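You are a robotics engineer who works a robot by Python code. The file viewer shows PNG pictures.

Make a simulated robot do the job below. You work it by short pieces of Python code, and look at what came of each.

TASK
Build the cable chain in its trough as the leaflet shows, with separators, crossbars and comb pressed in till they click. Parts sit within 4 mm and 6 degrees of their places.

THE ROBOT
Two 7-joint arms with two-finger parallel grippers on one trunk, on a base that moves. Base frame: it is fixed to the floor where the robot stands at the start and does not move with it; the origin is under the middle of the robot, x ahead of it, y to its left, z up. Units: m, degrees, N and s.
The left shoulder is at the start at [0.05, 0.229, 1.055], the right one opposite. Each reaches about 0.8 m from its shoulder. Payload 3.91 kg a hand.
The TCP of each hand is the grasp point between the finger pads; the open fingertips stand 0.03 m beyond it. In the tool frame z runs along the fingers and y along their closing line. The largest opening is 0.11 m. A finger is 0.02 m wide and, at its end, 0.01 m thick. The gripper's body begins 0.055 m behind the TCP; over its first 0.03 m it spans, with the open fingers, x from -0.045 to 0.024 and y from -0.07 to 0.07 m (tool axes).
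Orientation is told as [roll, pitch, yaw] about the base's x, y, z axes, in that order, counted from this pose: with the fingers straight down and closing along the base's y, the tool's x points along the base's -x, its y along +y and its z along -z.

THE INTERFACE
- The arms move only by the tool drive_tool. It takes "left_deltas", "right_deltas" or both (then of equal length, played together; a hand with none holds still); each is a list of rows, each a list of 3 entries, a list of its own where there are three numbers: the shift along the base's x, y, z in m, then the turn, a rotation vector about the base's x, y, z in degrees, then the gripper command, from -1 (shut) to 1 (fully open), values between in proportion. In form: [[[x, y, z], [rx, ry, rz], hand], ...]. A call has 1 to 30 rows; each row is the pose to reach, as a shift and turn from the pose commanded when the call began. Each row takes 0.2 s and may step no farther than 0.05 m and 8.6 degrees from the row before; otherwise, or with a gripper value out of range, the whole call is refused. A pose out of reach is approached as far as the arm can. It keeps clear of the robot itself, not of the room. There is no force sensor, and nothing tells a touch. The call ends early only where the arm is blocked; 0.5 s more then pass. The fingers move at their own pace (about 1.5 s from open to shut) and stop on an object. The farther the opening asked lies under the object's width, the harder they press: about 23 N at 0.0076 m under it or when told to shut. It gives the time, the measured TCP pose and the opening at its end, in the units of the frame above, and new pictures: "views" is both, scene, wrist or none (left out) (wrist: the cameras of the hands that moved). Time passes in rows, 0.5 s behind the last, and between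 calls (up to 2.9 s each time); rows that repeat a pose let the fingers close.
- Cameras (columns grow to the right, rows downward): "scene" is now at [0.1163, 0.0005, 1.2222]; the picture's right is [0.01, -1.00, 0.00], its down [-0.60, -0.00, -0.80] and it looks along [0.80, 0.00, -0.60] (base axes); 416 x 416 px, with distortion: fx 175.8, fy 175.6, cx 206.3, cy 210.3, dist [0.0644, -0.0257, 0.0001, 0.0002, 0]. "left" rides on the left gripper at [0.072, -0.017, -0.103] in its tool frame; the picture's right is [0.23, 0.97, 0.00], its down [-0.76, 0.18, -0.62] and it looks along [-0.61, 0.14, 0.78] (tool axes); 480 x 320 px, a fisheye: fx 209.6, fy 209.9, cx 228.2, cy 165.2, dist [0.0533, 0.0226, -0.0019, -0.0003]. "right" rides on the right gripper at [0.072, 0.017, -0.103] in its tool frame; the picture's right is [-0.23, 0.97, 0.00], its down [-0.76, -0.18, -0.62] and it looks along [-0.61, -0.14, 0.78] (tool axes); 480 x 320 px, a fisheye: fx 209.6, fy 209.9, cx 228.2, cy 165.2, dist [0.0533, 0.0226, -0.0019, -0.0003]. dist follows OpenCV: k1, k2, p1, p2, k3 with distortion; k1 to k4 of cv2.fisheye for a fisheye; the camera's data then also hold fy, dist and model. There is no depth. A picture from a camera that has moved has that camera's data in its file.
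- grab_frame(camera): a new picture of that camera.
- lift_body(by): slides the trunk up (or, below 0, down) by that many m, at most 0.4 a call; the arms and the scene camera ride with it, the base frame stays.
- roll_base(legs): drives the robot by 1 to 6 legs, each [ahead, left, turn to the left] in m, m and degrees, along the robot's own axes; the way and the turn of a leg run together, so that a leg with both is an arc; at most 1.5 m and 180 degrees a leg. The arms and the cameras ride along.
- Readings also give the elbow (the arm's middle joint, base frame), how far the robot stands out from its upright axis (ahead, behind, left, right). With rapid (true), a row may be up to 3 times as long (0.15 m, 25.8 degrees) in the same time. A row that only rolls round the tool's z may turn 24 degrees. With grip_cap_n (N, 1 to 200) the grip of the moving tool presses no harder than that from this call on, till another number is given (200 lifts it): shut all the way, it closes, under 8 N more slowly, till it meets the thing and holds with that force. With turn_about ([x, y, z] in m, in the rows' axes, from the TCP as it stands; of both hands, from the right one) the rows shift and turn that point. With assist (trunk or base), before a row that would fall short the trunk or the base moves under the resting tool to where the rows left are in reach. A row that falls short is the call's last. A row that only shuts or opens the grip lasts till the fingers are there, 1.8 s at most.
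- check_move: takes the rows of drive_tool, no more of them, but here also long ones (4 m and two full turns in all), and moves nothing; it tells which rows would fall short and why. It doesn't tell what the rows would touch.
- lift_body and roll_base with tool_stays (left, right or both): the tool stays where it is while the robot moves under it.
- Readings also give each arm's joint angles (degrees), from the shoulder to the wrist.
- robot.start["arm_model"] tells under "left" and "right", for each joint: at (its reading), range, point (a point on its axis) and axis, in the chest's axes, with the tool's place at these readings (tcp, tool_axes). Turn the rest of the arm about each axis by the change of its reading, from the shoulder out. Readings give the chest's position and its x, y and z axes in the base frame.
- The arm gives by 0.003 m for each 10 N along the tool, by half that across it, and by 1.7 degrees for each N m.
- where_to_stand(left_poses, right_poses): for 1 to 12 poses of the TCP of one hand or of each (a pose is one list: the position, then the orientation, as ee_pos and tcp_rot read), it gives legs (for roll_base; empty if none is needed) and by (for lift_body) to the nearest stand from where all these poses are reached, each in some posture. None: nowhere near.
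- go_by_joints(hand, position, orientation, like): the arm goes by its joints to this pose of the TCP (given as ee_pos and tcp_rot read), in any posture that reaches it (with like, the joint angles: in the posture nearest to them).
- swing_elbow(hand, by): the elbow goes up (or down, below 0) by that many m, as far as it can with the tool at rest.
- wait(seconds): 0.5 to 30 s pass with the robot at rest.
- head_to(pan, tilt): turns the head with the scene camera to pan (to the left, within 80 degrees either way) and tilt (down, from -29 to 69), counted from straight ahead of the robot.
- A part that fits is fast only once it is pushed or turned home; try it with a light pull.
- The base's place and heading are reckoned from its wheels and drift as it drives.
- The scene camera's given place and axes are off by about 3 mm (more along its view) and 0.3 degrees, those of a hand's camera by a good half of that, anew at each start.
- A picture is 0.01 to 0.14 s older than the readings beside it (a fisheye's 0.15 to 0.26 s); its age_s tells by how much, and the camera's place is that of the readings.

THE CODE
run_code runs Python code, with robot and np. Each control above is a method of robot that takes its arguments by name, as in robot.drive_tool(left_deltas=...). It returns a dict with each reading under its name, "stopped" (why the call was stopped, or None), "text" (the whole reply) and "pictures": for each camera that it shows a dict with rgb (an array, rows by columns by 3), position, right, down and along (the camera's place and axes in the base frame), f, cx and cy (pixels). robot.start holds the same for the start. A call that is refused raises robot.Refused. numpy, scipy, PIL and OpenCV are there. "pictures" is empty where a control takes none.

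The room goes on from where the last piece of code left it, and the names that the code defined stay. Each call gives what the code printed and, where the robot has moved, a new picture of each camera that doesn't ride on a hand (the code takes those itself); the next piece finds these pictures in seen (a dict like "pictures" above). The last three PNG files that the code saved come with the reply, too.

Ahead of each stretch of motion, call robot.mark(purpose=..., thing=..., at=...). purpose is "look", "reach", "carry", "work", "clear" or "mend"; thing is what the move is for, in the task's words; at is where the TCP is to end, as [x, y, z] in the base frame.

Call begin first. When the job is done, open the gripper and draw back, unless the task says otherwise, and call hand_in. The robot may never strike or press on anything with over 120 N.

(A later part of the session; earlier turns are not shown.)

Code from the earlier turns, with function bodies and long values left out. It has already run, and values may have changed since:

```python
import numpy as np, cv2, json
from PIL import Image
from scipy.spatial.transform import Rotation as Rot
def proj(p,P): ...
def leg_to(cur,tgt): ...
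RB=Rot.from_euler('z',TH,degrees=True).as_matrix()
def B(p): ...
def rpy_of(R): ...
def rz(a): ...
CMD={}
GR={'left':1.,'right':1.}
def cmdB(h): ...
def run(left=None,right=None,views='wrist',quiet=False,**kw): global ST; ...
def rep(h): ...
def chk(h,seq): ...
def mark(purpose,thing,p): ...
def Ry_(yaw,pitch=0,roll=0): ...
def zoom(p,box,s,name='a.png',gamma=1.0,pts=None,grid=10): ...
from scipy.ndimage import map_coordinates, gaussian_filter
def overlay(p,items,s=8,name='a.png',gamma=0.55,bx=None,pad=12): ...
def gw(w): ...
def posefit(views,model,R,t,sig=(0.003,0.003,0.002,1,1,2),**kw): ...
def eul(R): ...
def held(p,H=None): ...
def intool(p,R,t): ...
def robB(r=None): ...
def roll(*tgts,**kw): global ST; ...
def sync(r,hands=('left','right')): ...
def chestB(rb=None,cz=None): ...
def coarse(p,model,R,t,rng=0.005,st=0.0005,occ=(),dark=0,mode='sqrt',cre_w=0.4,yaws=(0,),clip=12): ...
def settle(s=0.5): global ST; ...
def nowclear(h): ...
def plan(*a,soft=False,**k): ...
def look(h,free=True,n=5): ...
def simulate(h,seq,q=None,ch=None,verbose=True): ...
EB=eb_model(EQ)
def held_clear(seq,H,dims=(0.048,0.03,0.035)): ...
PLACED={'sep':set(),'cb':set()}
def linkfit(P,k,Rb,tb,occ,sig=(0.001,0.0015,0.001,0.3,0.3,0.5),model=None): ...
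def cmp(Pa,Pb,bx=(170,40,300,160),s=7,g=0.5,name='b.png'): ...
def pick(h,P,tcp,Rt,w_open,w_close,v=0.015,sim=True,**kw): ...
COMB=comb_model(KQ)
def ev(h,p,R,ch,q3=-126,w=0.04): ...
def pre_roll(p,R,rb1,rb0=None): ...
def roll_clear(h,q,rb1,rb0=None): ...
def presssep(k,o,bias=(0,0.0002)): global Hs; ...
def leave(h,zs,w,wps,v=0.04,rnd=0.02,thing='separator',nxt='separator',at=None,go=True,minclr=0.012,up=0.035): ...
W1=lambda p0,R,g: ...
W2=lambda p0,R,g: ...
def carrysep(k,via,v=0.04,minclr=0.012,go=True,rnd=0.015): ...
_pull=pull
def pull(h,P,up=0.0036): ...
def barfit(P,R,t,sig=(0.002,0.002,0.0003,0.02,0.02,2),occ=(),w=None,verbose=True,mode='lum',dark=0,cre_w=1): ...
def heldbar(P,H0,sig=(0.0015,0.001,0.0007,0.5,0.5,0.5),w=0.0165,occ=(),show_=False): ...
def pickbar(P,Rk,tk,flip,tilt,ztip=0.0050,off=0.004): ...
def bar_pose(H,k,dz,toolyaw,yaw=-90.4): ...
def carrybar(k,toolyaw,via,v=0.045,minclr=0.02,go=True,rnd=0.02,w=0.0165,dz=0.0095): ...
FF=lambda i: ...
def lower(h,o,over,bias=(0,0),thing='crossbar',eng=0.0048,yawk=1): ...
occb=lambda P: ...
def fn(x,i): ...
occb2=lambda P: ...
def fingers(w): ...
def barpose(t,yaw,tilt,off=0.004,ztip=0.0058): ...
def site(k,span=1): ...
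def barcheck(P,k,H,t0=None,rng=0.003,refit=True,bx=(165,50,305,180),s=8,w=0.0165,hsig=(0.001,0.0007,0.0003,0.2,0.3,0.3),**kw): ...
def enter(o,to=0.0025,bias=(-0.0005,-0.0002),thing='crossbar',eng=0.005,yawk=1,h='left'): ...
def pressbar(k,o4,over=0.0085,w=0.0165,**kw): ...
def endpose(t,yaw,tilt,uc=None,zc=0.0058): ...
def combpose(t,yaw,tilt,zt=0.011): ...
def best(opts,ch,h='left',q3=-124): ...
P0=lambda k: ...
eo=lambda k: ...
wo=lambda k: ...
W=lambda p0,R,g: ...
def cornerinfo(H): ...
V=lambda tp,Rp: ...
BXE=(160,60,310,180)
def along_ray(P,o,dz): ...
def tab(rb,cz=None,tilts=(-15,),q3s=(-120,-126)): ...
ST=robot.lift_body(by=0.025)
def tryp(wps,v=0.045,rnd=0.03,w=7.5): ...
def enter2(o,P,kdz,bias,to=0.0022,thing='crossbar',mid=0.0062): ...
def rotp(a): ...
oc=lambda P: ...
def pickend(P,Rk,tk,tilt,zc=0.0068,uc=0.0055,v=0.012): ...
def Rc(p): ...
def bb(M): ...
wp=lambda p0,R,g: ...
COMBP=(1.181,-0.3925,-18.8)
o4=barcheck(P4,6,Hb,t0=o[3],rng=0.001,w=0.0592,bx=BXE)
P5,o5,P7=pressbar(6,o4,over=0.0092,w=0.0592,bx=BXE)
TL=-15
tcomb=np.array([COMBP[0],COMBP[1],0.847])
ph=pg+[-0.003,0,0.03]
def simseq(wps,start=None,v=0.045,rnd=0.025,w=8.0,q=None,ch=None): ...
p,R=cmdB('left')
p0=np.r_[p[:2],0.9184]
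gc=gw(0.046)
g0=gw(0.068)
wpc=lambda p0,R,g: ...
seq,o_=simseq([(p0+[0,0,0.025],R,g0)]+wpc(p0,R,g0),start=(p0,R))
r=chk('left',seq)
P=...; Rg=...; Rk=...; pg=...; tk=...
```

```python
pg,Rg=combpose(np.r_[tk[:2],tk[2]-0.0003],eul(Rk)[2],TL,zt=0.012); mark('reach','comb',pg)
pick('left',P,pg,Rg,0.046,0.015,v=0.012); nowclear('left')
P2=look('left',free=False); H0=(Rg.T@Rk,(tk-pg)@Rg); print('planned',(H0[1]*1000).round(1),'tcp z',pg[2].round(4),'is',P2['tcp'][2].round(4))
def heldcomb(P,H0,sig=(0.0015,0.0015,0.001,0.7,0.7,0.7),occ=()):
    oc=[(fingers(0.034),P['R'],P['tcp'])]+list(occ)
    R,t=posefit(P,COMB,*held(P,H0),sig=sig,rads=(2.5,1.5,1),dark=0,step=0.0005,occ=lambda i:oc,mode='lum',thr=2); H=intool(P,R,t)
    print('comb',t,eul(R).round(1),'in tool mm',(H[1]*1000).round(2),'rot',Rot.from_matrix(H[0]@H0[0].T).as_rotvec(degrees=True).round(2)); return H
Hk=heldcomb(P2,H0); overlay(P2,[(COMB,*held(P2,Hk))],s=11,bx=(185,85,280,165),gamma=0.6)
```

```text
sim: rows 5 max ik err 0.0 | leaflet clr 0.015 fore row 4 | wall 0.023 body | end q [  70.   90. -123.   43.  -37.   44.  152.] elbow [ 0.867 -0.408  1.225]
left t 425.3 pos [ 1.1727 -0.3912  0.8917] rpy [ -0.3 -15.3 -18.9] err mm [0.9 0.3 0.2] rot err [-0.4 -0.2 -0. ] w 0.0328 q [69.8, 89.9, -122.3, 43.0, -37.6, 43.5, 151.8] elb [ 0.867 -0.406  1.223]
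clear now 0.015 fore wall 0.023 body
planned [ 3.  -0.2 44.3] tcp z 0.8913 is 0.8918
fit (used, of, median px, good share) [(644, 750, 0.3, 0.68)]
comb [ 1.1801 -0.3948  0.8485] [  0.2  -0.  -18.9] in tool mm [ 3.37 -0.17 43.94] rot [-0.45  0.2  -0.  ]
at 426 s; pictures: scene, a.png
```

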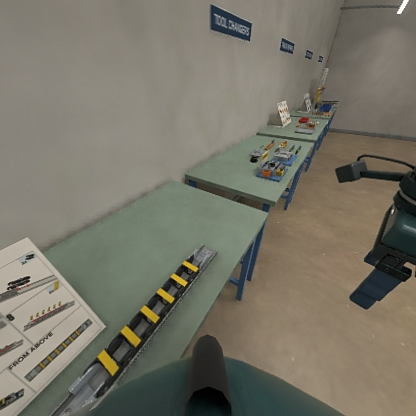

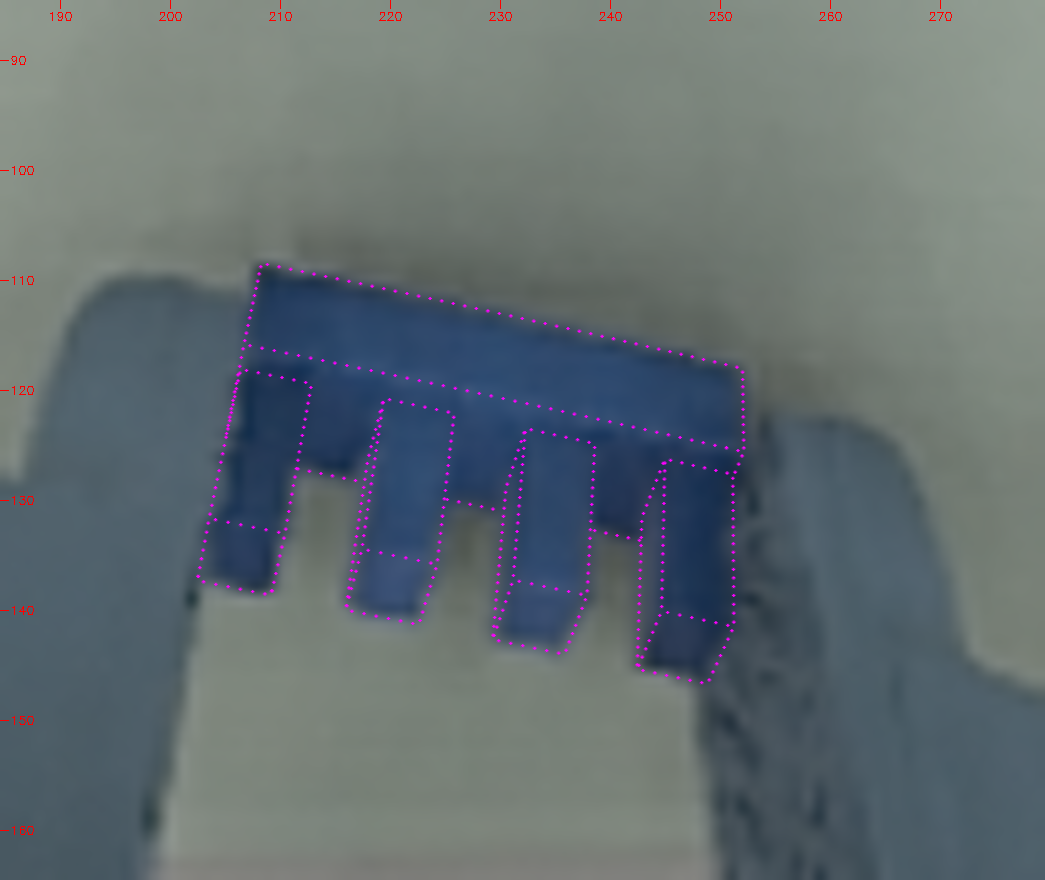

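```python
Hk=(H0[0],Hk[1])
PK=np.array([0.6955,-1.0840-0.0261,0.851+0.0032])   # pocket floor
Rp=rz(90.0)@Hk[0].T; tp=PK-Rp@Hk[1]; print(tp,rpy_of(Rp))
rb1=(0.379,-0.725,-56.8); pp,Rpp=pre_roll(tp+[0,0,0.065],Rp,rb1); print(pp)
p,R=cmdB('left')
wps=[(p+[-0.004,0,0.035],R),(p+[-0.012,-0.008,0.062],Ry_(335,TL)),([1.135,-0.49,0.995],Ry_(303,TL)),([1.112,-0.66,1.02],Ry_(268,TL)),([1.06,-0.83,1.035],Ry_(228,-12)),([0.91,-0.94,1.03],Ry_(175,-12)),([0.745,-1.02,0.995],Ry_(115,-15)),(pp,Rpp)]
seq,o_=simseq(wps); print('held',held_clear(seq,Hk,(0.006,0.018,0.023)))
roll_clear('left',o_[-1][0],rb1); print(ev('left',tp,Rp,chestB(rb1),-100,0.035), leg_to(robB(),rb1))
r=chk('left',seq)
if 'every row is in reach' in r['text'] and min(a[3][0] for a in o_)>0.014:
    mark('carry','comb',tp); run(left=seq,views='none'); nowclear('left')
    if not ST['stopped']:
        roll(rb1); settle(); sync(ST); GR['left']=gw(0.015); rep('left')
        P=look('left'); Image.fromarray(P['rgb'].astype(np.uint8)).resize((1440,960)).save('b.png')
```

```text
[ 0.6953 -1.1182  0.8975] [ -0. -15.  90.]
[ 0.6979 -1.0434  0.9625]
sim: rows 34 max ik err 0.0 | leaflet clr 0.022 fore row 0 | wall 0.025 body | end q [ 81.   8. -94.  62. -90.  95.  21.] elbow [ 0.788 -0.81   1.193]
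leaf [22, 37, 46, 50, 55, 60, 62, 64, 66, 66, 60, 54, 49, 45, 43, 42, 41, 41, 40, 39, 39, 40, 40, 39, 40, 41, 44, 49, 56, 64, 73, 84, 96, 101]
wall [24, 30, 33, 36, 39, 42, 46, 50, 54, 59, 65, 71, 80, 86, 92, 94, 103, 115, 129, 144, 161, 180, 200, 222, 246, 272, 295, 306, 318, 332, 345, 359, 373, 378]
q7 [155, 159, 155, 151, 147, 142, 139, 136, 133, 130, 126, 123, 119, 114, 109, 105, 101, 97, 93, 89, 85, 81, 77, 72, 68, 63, 58, 53, 47, 42, 36, 29, 23, 21]
q3 [-118, -98, -91, -86, -85, -85, -85, -86, -87, -89, -91, -94] q5 [-46, -67, -72, -75, -78, -80, -80, -81, -82, -83, -86, -89] q4 [45, 62, 70, 73, 71, 64, 70, 73, 73, 71, 66, 62]
held 0.128
[(0.101, 'elbow'), (0.104, 'elbow'), (0.108, 'elbow'), (0.113, 'elbow'), (0.118, 'elbow'), (0.123, 'elbow'), (0.129, 'elbow'), (0.135, 'elbow')]
(0.139, 'elbow', [76, 5, -100, 55, -89, 87, 18], 0.396) [0.0611474562768632, -0.04314951128763421, 0.0]
every row is in reach
left t 433.4 pos [ 0.6978 -1.0422  0.9635] rpy [ -0.2 -15.6  90.3] err mm [-0.2  1.2  1. ] rot err [ 0.6 -0.2  0.2] w 0.0328 q [82.4, 7.3, -95.8, 61.1, -87.8, 95.0, 21.3] elb [ 0.783 -0.807  1.196]
clear now 0.106 elbow wall 0.381 elbow
resync left [-0.0012 -0.0037  0.0014]
resync right [-0.0004 -0.0035  0.0006]
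stopped None t 435.0 robot [  0.3791  -0.72   -56.8   ] chest z 1.2389 out [0.622, 0.295, 0.314, 0.569]
left t 435.5 pos [ 0.6945 -1.1177  0.9617] rpy [  0.1 -15.4  90.4] err mm [0. 0. 0.] rot err [0. 0. 0.] w 0.0328 q [82.4, 7.3, -95.8, 61.0, -87.8, 94.9, 21.3] elb [ 0.783 -0.885  1.198]
at 436 s; pictures: scene, b.png
```

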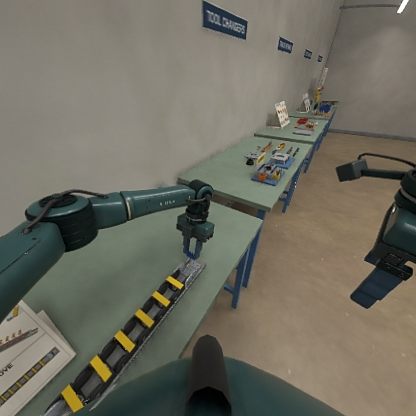

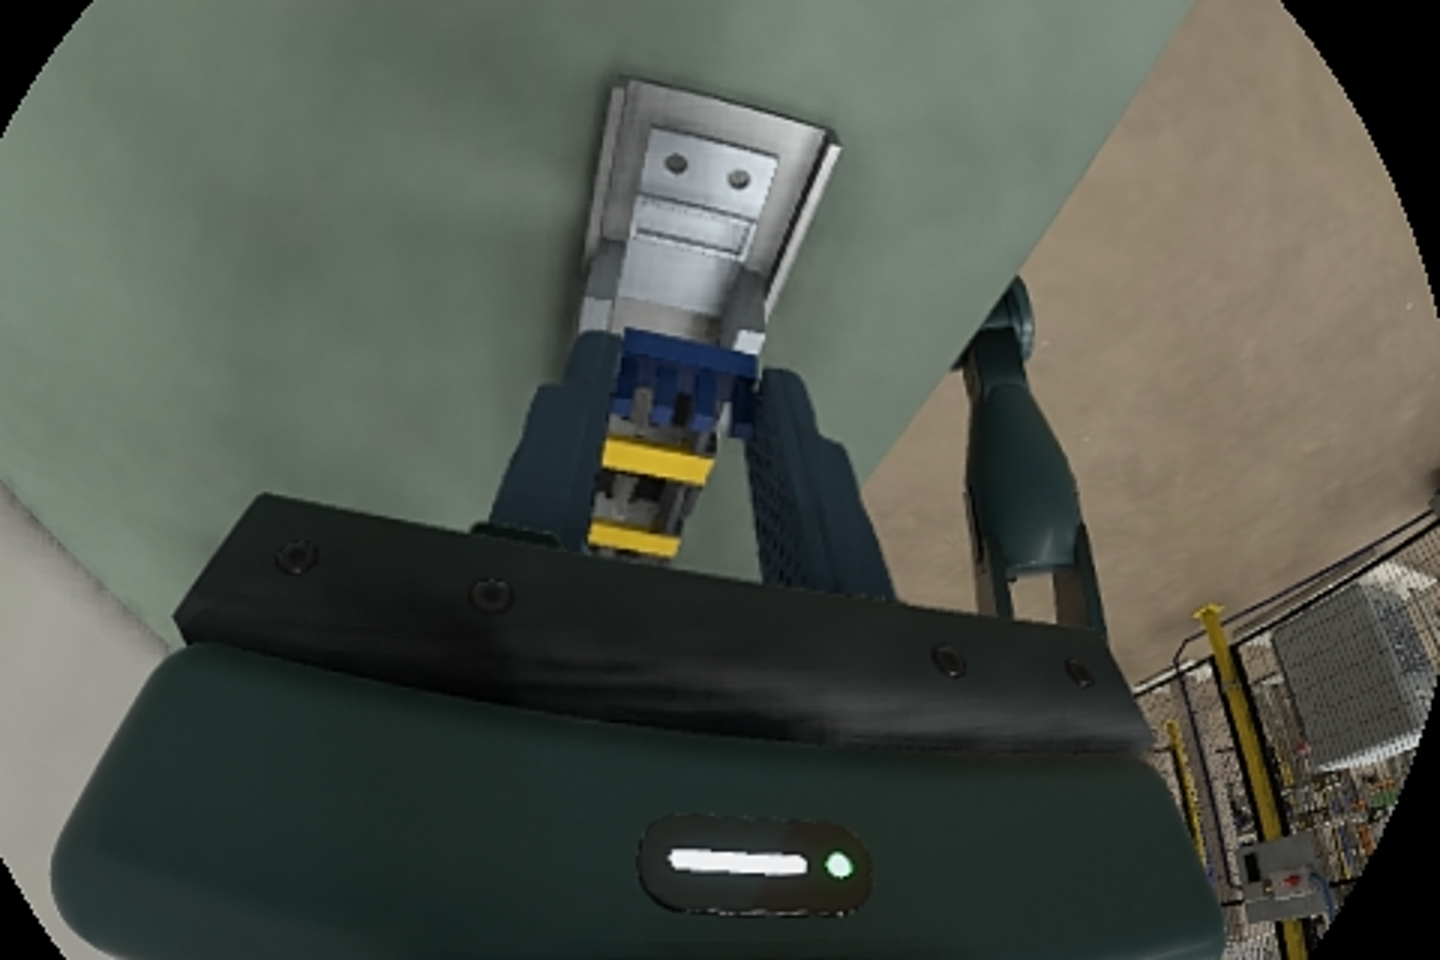

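```python
Hk1=heldcomb(P,Hk,sig=(0.001,0.001,0.001,0.3,0.5,0.5))
occ=[(fingers(0.034),P['R'],P['tcp']),(COMB,*held(P,Hk1))]
Rb,tb=coarse(P,EB,rz(-90),np.array([0.6955,-1.084,0.851]),rng=0.006,occ=occ,yaws=(-1,0,1)); print(tb,eul(Rb),coarse.score)
Rb,tb=linkfit(P,7,Rb,tb,occ,sig=(0.001,0.0015,0.001,0.2,0.3,0.7),model=EB); print(tb,eul(Rb))
overlay(P,[(EB,Rb,tb)],s=9,bx=(180,20,290,130),gamma=1.0)
zoom(P,(200,35,270,105),s=14,gamma=1.3,name='b.png')
Ptop=P
```

```text
fit (used, of, median px, good share) [(668, 738, 0.25, 0.8)]
comb [ 0.6942 -1.1087  0.9191] [ 0.1 -0.3 90.2] in tool mm [ 3.14 -0.14 44.25] rot [0.01 0.06 0.14]
[ 0.697  -1.0835  0.851 ] [  0.   0. -90.] 9.68892174318601
fit (used, of, median px, good share) [(1228, 1336, 0.19, 0.86)]
[ 0.6966 -1.0823  0.8493] [ -0.1096  -0.2467 -89.9579]
at 436 s; pictures: a.png, b.png
```

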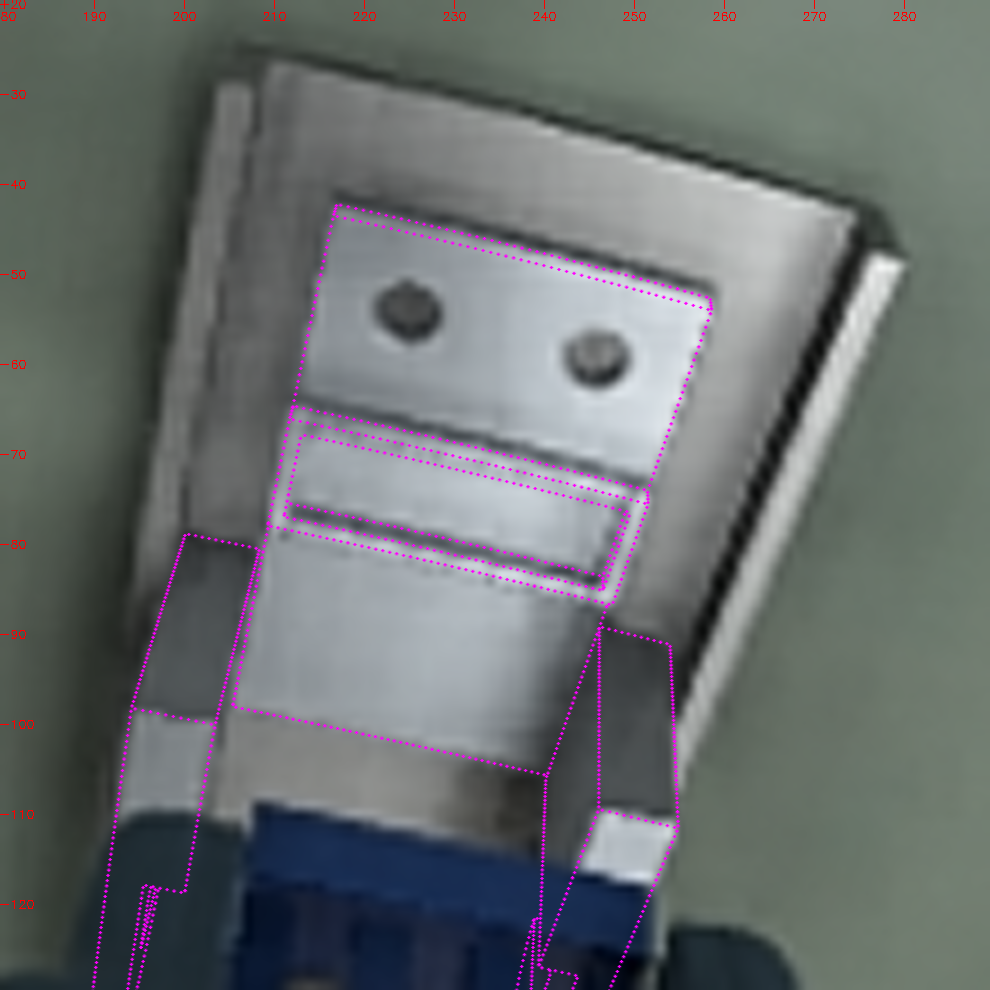

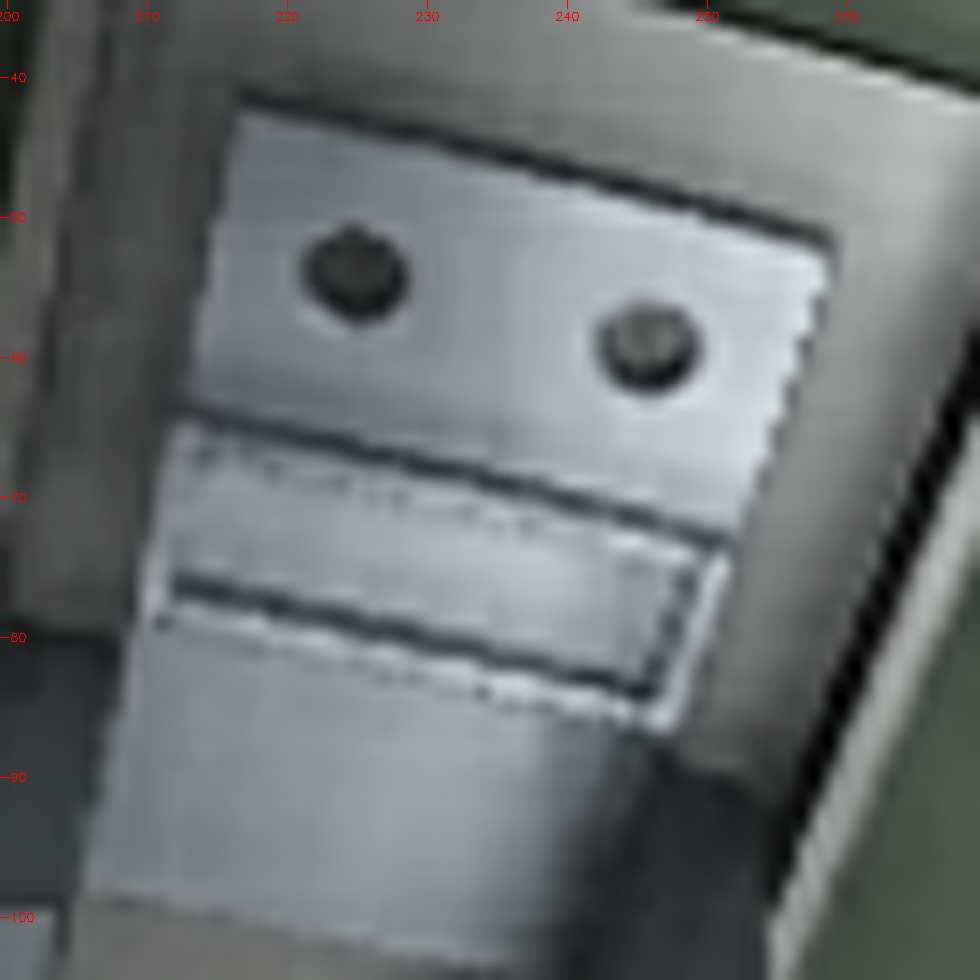

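```python
Hk=(Hk[0],Hk1[1]); Rh,th=held(P,Hk); p,R=cmdB('left')
goal=np.array([0.6966,-1.1094,0.8542+0.010]); dy=(eul(Rb)[2]-eul(Rh)[2]+90)%180-90; print(dy)
Rn=Ry_(rpy_of(R)[2]+dy,-15.0); pn=goal-Rn@Hk[1]; print(p,pn)
seq=plan('left',[(np.r_[pn[:2],pn[2]+0.03],Rn),(pn,Rn)],v=0.022,rnd=0.01)
mark('carry','comb',pn-[0,0,0.01]); run(left=seq,views='none'); P3=look('left')
Hk1=heldcomb(P3,Hk,sig=(0.001,0.001,0.001,0.3,0.5,0.5))
occ=[(fingers(0.034),P3['R'],P3['tcp']),(COMB,*held(P3,Hk1))]
Rb,tb=linkfit(P3,7,Rb,np.array([0.6966,-1.083,0.8505]),occ,sig=(0.001,0.0015,0.001,0.2,0.3,0.7),model=EB); print(tb,eul(Rb))
overlay(P3,[(EB,Rb,tb),(COMB,*held(P3,Hk1))],s=9,bx=(175,55,295,165),gamma=1.0)
zoom(P3,(190,70,275,135),s=14,gamma=1.2,name='b.png')
```

```text
-0.33412966243224673
[ 0.6943 -1.1175  0.9624] [ 0.6965 -1.1178  0.9078]
left t 437.2 pos [ 0.6962 -1.1164  0.9071] rpy [ -0.4 -15.1  90.1] err mm [-0.2  1.5 -0.7] rot err [ 0.1 -0.4 -0.1] w 0.0328 q [77.5, 5.4, -98.2, 56.1, -90.8, 89.7, 18.4] elb [ 0.771 -0.885  1.17 ]
fit (used, of, median px, good share) [(654, 739, 0.22, 0.76)]
comb [ 0.6969 -1.1098  0.8646] [-0.  -0.1 89.9] in tool mm [ 3.43 -0.23 43.69] rot [-0.29 -0.05  0.04]
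fit (used, of, median px, good share) [(667, 718, 0.21, 0.82)]
[ 0.6962 -1.0827  0.8504] [ -0.0408  -0.2453 -89.8258]
at 438 s; pictures: scene, a.png, b.png
```

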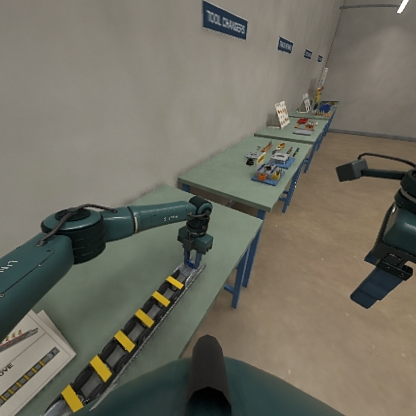

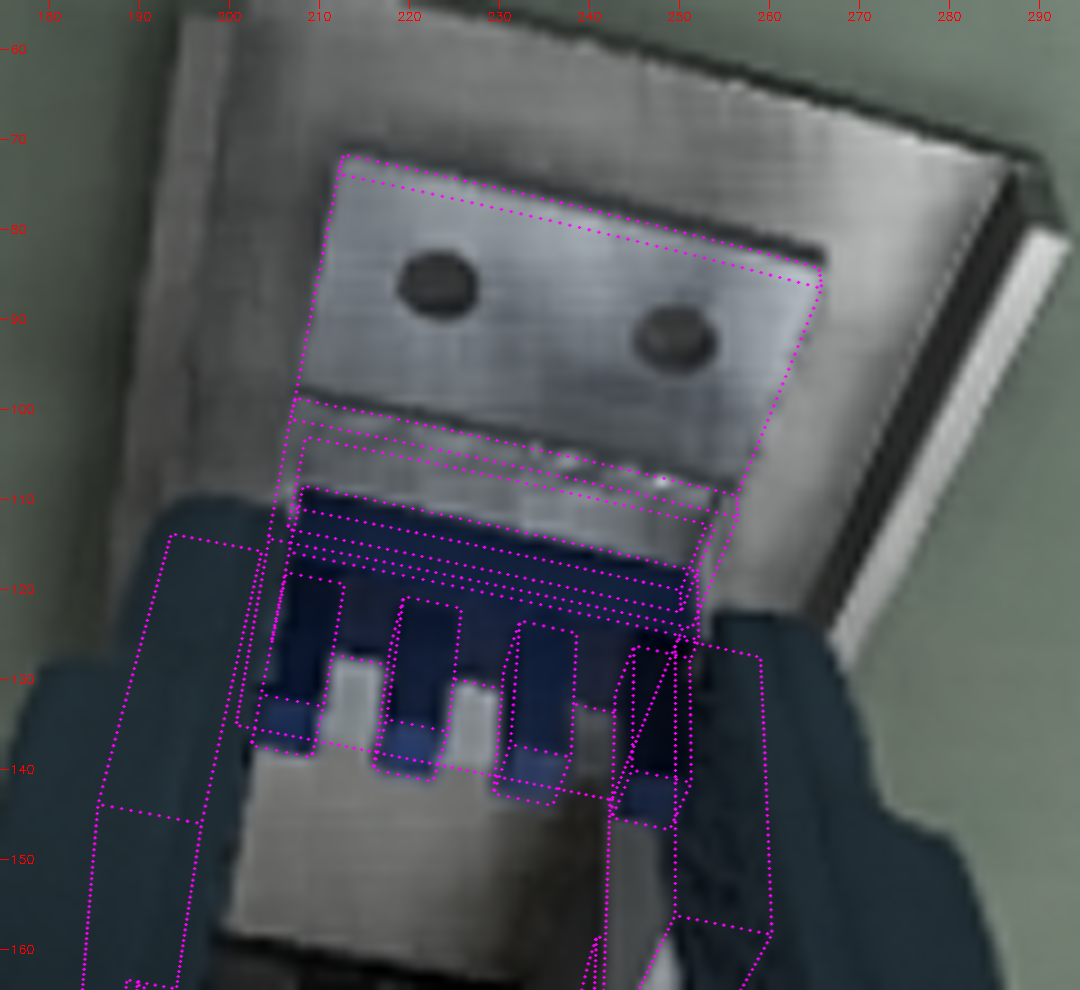

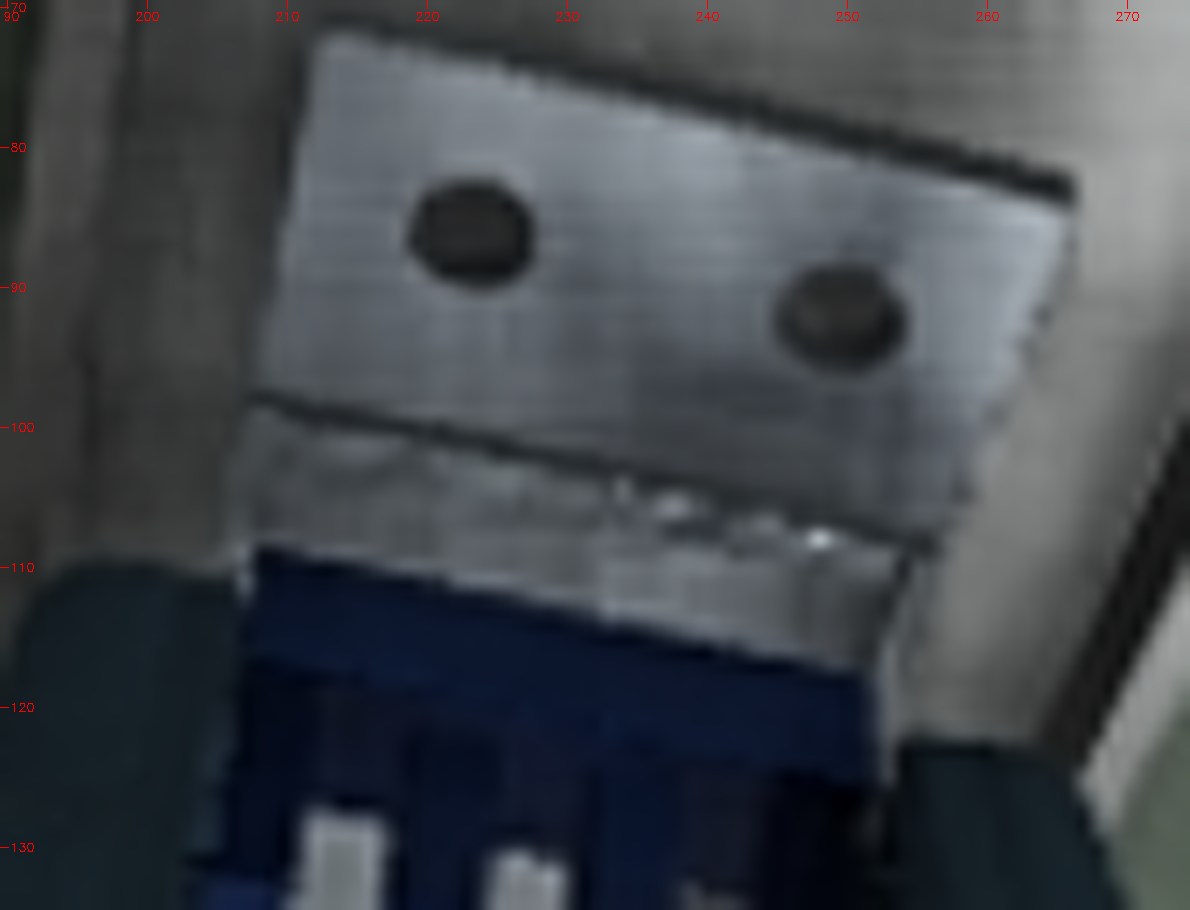

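```python
import matplotlib; matplotlib.use('Agg'); import matplotlib.pyplot as plt
```

```text
Traceback (most recent call last):
  File "code252", line 1, in <module>
    import matplotlib; matplotlib.use('Agg'); import matplotlib.pyplot as plt
    ^^^^^^^^^^^^^^^^^
ModuleNotFoundError: No module named 'matplotlib'
at 438 s; pictures: none, as the robot has not moved
```

```python
def prof(P,Rb,tb,z,us,ys):
    G=P['rgb'].astype(float).mean(2); W=np.array([[u,y,z] for u in us for y in ys])@Rb.T+tb; uv=proj(P,W)
    return map_coordinates(G,[uv[:,1],uv[:,0]],order=3).reshape(len(us),len(ys)).mean(1)
us=np.arange(0.016,0.0621,0.0002); ys=np.linspace(-0.013,0.013,40); T0=np.array([0.6963,-1.083,0.8505])
im=np.full((700,1200,3),255,np.uint8)
for P_,col in((Ptop,(255,0,0)),(P3,(0,0,255))):
    pr=prof(P_,rz(-89.9),T0,0.0047,us,ys); pts=np.c_[(us-0.016)*25000+20,690-pr*3].astype(np.int32); cv2.polylines(im,[pts],False,col,2)
    print('minima',[round(us[i]*1000,1) for i in range(3,len(us)-3) if pr[i]==pr[i-3:i+4].min()],'cam',P_['position'])
for u in np.arange(0.016,0.0621,0.002):
    x_=int((u-0.016)*25000+20); cv2.line(im,(x_,0),(x_,700),(200,200,200),1); cv2.putText(im,'%d'%round(u*1000),(x_-8,15),0,0.45,(0,0,0))
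Image.fromarray(im).save('a.png')
# across
ys2=np.arange(-0.026,0.0261,0.0002); im=np.full((700,1340,3),255,np.uint8)
for P_,col,uu in((Ptop,(255,0,0),np.linspace(0.024,0.030,12)),(P3,(0,0,255),np.linspace(0.027,0.031,12))):
    G=P_['rgb'].astype(float).mean(2); W=np.array([[u,y,0.0062] for y in ys2 for u in uu])@rz(-89.9).T+T0; uv=proj(P_,W); pr=map_coordinates(G,[uv[:,1],uv[:,0]],order=3).reshape(len(ys2),-1).mean(1)
    cv2.polylines(im,[np.c_[(ys2+0.026)*25000+20,690-pr*3].astype(np.int32)],False,col,2)
for u in np.arange(-0.026,0.0261,0.002):
    x_=int((u+0.026)*25000+20); cv2.line(im,(x_,0),(x_,700),(200,200,200),1); cv2.putText(im,'%d'%round(u*1000),(x_-8,15),0,0.45,(0,0,0))
Image.fromarray(im).save('b.png')
```

```text
minima [np.float64(17.0), np.float64(20.8), np.float64(24.6), np.float64(31.4), np.float64(34.6), np.float64(37.6), np.float64(45.8), np.float64(52.6), np.float64(58.0), np.float64(60.8)] cam [ 0.7119 -1.2144  1.0427]
minima [np.float64(23.0), np.float64(27.0), np.float64(31.4), np.float64(34.8), np.float64(41.0), np.float64(46.4), np.float64(58.8)] cam [ 0.7129 -1.2145  0.9885]
at 438 s; pictures: a.png, b.png
```

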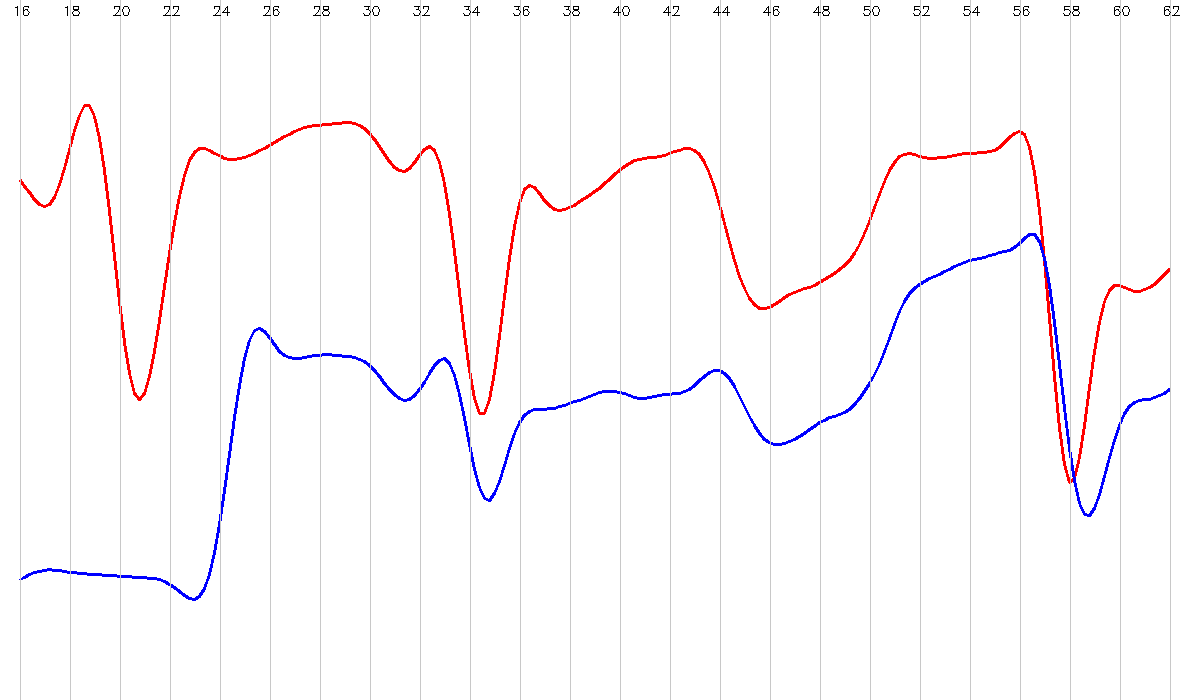

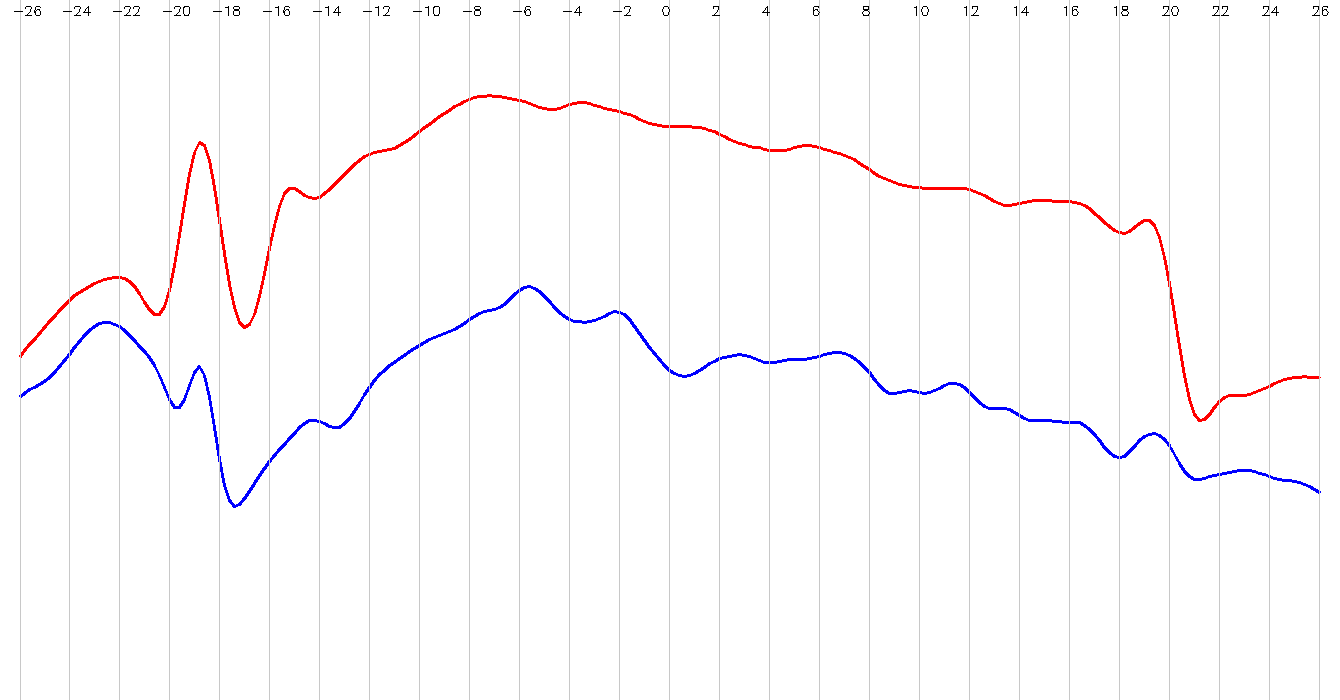

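```python
def eb_model():
    M=[dict(m) for m in EB]; out=[m for i,m in enumerate(M) if i in(0,1,4,5)]
    box=lambda u0,u1,z0,z1,y0,y1:dict(M[0],poly=np.array([[u0,z0],[u1,z0],[u1,z1],[u0,z1]]) if np.cross(np.array(M[0]['poly'][1])-M[0]['poly'][0],np.array(M[0]['poly'][2])-M[0]['poly'][1])>0 else np.array([[u0,z1],[u1,z1],[u1,z0],[u0,z0]]),lo=y0,hi=y1)
    out+=[box(0.0189,0.0345,0.0032,0.0062,0.018,0.0199),box(0.0189,0.0345,0.0032,0.0062,-0.0199,-0.018),box(0.0326,0.0345,0.0032,0.0062,-0.018,0.018),box(0.0189,0.0208,0.0032,0.0062,-0.018,0.018),box(-0.009,0.0566,0,0.0032,-0.0199,0.0199)]
    return out
try: EB2=eb_model()
except Exception as e:
    print(e); pl=np.array(EB[0]['poly']); print(pl)
p,R=cmdB('left'); g=GR['left']; Hk=(Hk[0],np.array([0.0033,-0.0002,0.04395]))
dd=np.array([-0.0003,-0.0002,0]); mark('work','comb',p+dd-[0,0,0.0107])
run(left=[(p+dd-[0,0,a],R,g) for a in(0.002,0.0055,0.008,0.0097)],views='none'); P4=look('left',free=False)
print('force about',round((P4['tcp'][2]-cmdB('left')[0][2])/0.0003),P4['tcp'])
def combcheck(P,t0,refit=True,model=None):
    global Hk
    model=model or EB2
    H=heldcomb(P,Hk,sig=(0.0005,0.0005,0.0007,0.2,0.4,0.3),occ=[(model,rz(-89.9),t0)]) if refit else Hk
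    Rh,th=held(P,H); occ=[(fingers(0.034),P['R'],P['tcp']),(COMB,Rh,th)]
    Rb,tb=linkfit(P,7,rz(-89.9),t0,occ,sig=(0.001,0.001,0.0007,0.2,0.3,0.5),model=model); d=th-tb-Rb@[0.0267,0,0.0032]
    print('EB',tb,eul(Rb).round(2),'comb-seat mm',(d*1000).round(2)); overlay(P,[(model,Rb,tb),(COMB,Rh,th)],s=9,bx=(175,55,295,165),gamma=1.0)
    return Rh,th,Rb,tb,d
o4=combcheck(P4,T0+[0.0002,-0.0002,0]); zoom(P4,(190,80,275,145),s=14,gamma=0.9,name='b.png')
```

```text
left t 438.9 pos [ 0.6954 -1.1182  0.8995] rpy [ -0.3 -15.3  90.1] err mm [-0.8 -0.2  1.5] rot err [ 0.3 -0.3 -0. ] w 0.0328 q [76.6, 4.7, -98.5, 54.6, -91.1, 89.1, 17.7] elb [ 0.765 -0.888  1.166]
force about 4 [ 0.6957 -1.1184  0.8992]
fit (used, of, median px, good share) [(645, 740, 0.28, 0.74)]
comb [ 0.6962 -1.1096  0.8556] [-0.1 -0.3 89.8] in tool mm [ 2.87 -0.19 44.33] rot [-0.24 -0.1   0.03]
fit (used, of, median px, good share) [(685, 727, 0.22, 0.87)]
EB [ 0.6964 -1.0838  0.8515] [  0.32  -0.08 -90.1 ] comb-seat mm [-0.17  0.95  0.96]
at 439 s; pictures: scene, a.png, b.png
```

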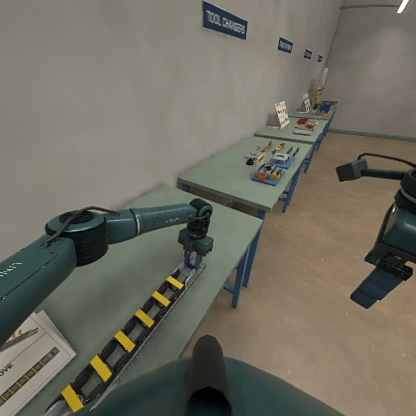

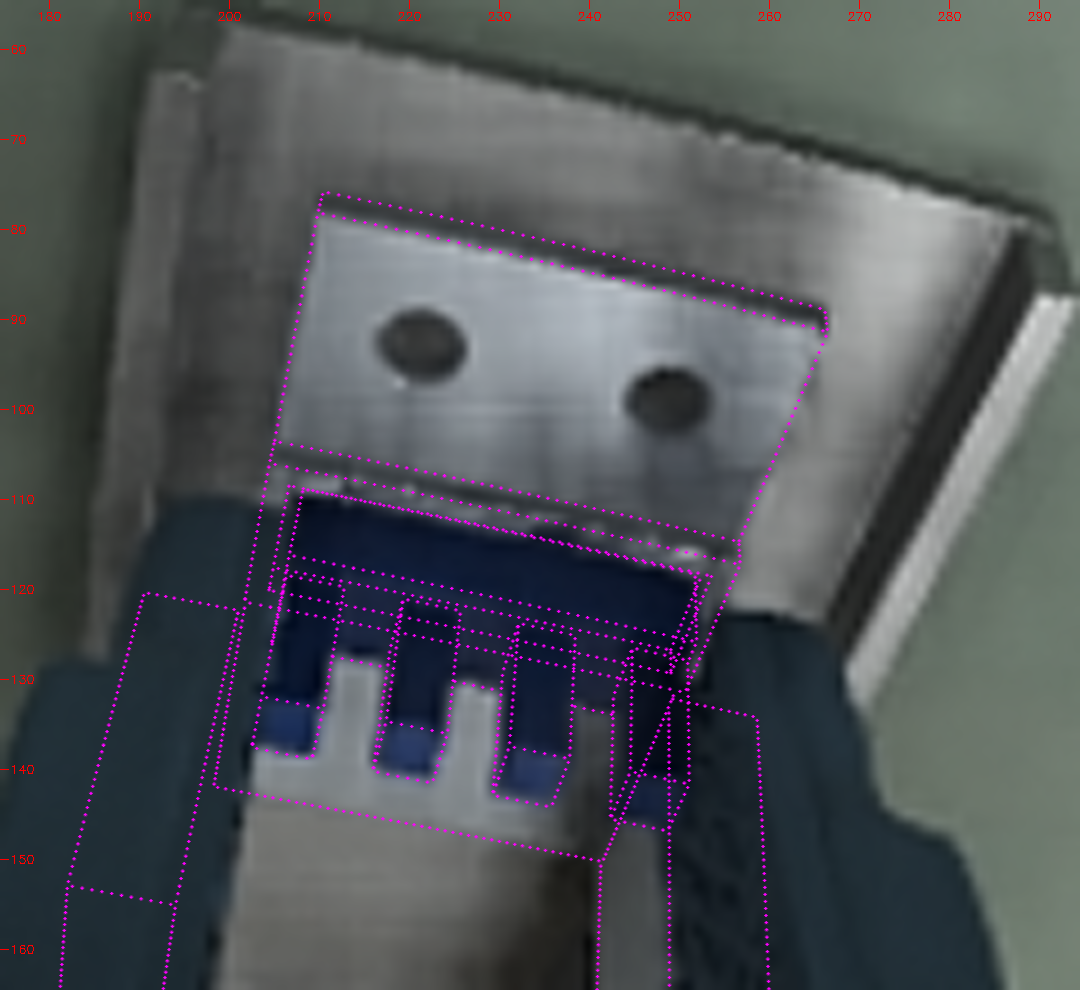

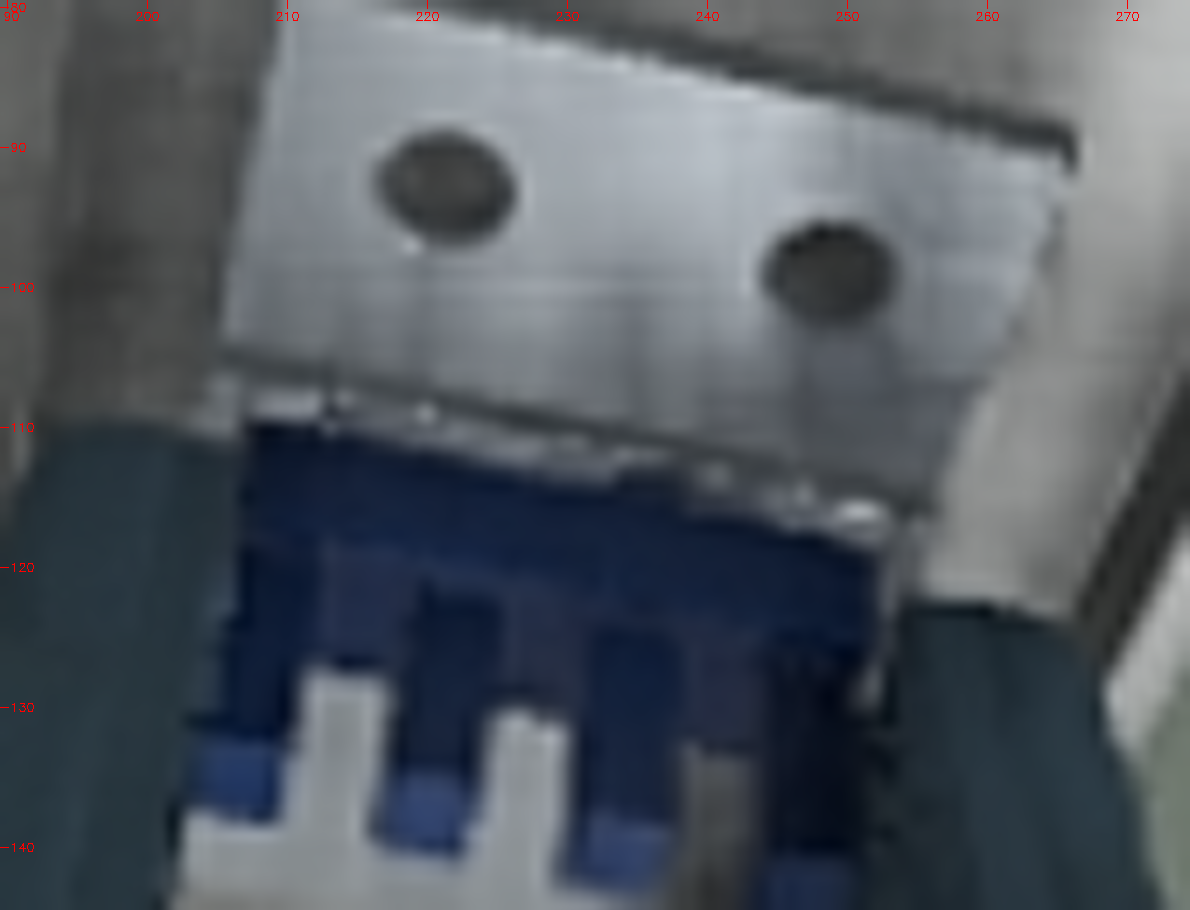

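```python
p,R=cmdB('left'); g=GR['left']
run(left=[(p-[0,0,a],R,g) for a in(0.0015,0.0045,0.0075,0.0098)],views='none'); P5=look('left',free=False)
print('force about',round((P5['tcp'][2]-cmdB('left')[0][2])/0.0003),P5['tcp'])
o5=combcheck(P5,o4[3]); cmp(P4,P5,(180,65,285,160),s=8)
```

```text
left t 440.3 pos [ 0.6952 -1.1183  0.8994] rpy [ -0.4 -15.3  90.1] err mm [-0.9 -0.2 11.2] rot err [ 0.3 -0.4 -0.1] w 0.0328 q [76.4, 4.2, -98.5, 53.6, -91.1, 89.3, 17.2] elb [ 0.767 -0.89   1.165]
force about 37 [ 0.6956 -1.1187  0.8993]
fit (used, of, median px, good share) [(584, 679, 0.26, 0.74)]
comb [ 0.6962 -1.11    0.8559] [-0.1 -0.3 89.8] in tool mm [ 3.09 -0.23 44.13] rot [-0.26 -0.02  0.16]
fit (used, of, median px, good share) [(687, 725, 0.23, 0.85)]
EB [ 0.6963 -1.084   0.8517] [  0.32  -0.15 -90.04] comb-seat mm [-0.14  0.73  0.97]
at 441 s; pictures: scene, a.png, b.png
```

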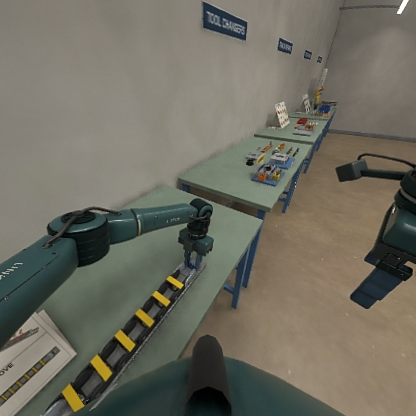

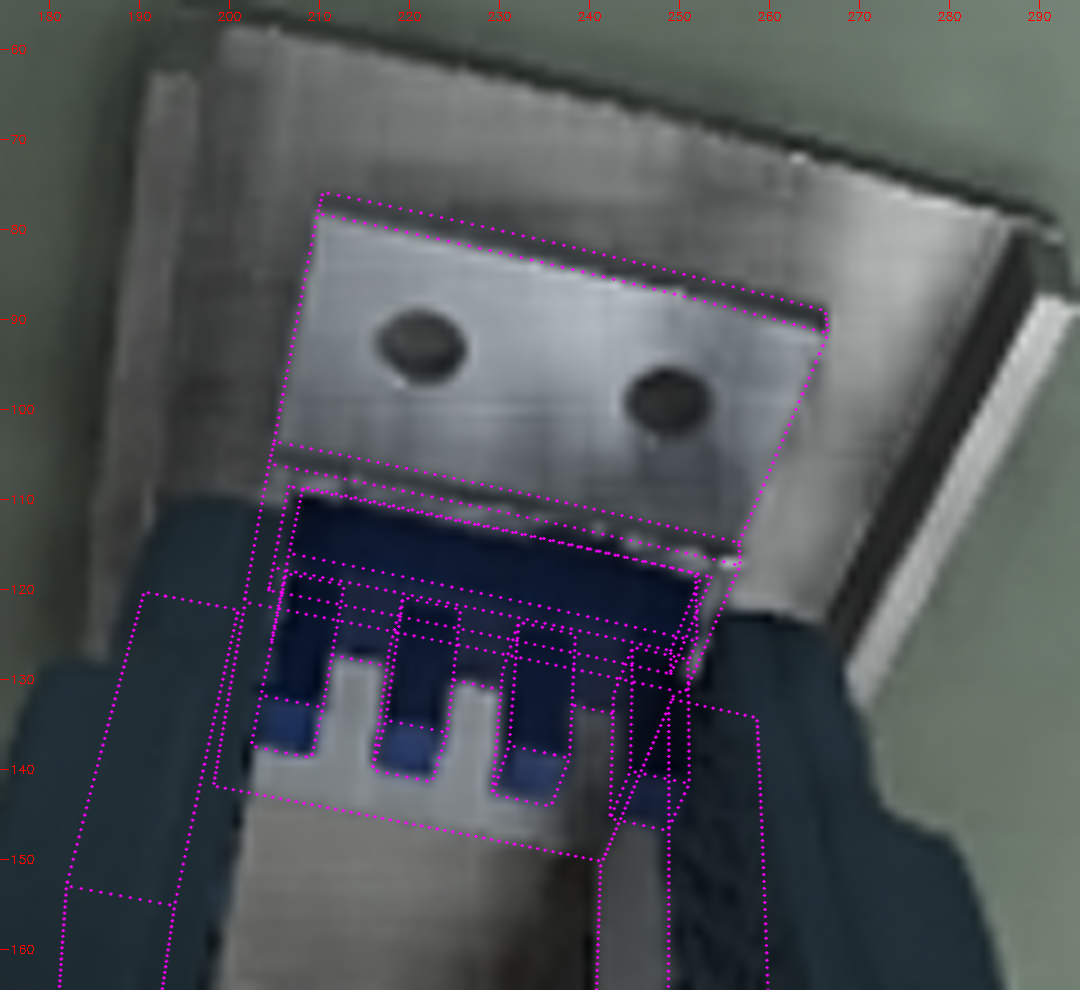

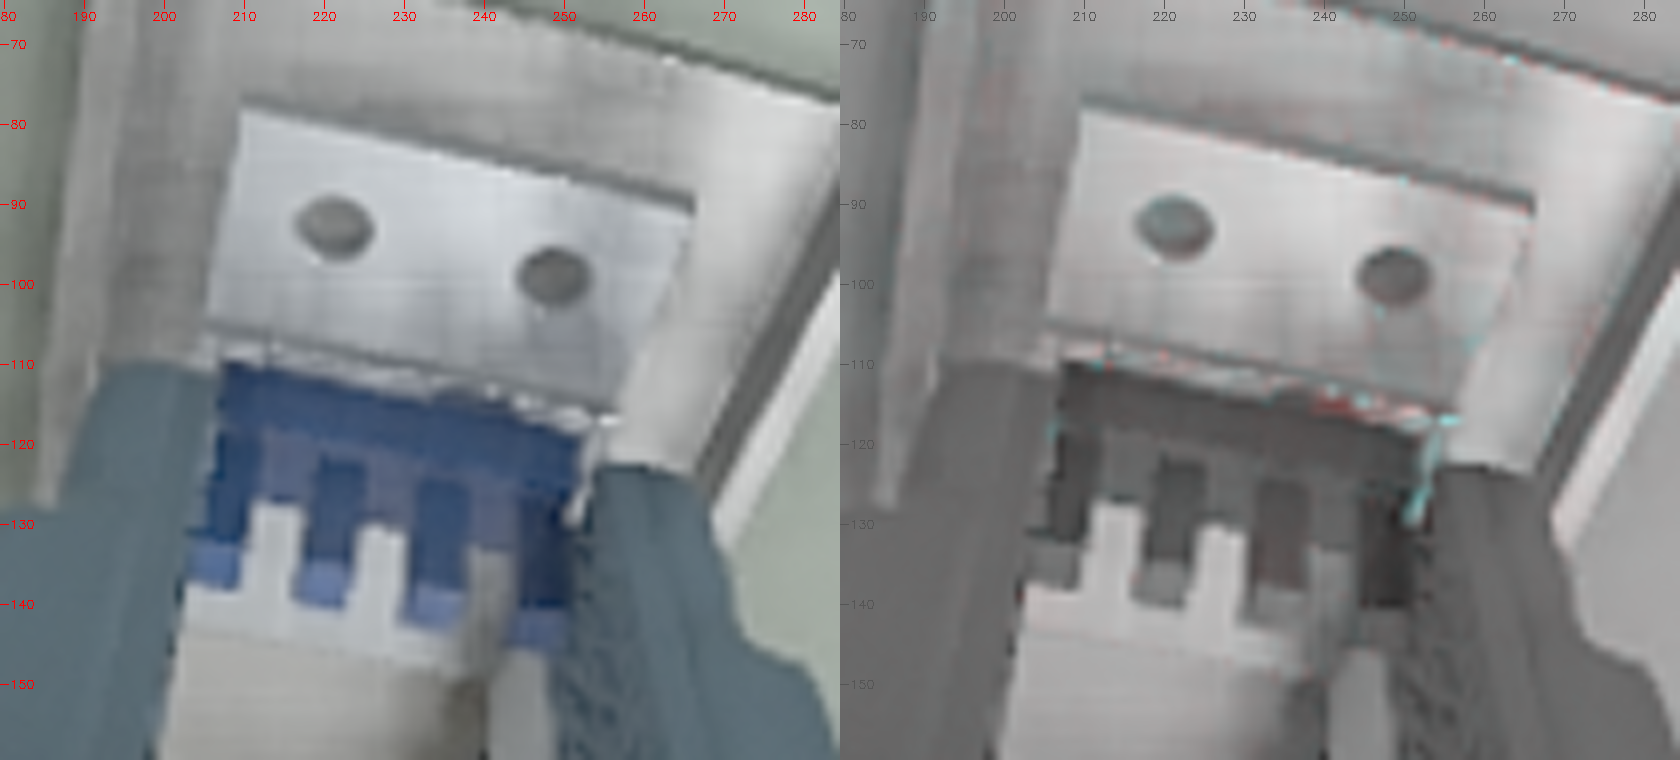

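```python
P7=_pull('left',P5,0.004); print(P7['tcp'])
o7=combcheck(P7,o5[3]+[0,0,0.002],refit=False); cmp(P5,P7,(170,45,300,170),s=7)
```

```text
left t 441.8 pos [ 0.6953 -1.1179  0.9041] rpy [ -0.3 -15.   90. ] err mm [-0.8  0.1  0.8] rot err [ 0.  -0.3 -0.1] w 0.0328 q [77.0, 5.2, -98.4, 55.7, -91.1, 89.3, 18.3] elb [ 0.769 -0.886  1.166]
[ 0.6958 -1.118   0.9036]
fit (used, of, median px, good share) [(621, 731, 0.29, 0.72)]
EB [ 0.6967 -1.0854  0.856 ] [  0.34   0.4  -90.38] comb-seat mm [-0.23  2.27  1.23]
at 442 s; pictures: scene, a.png, b.png
```

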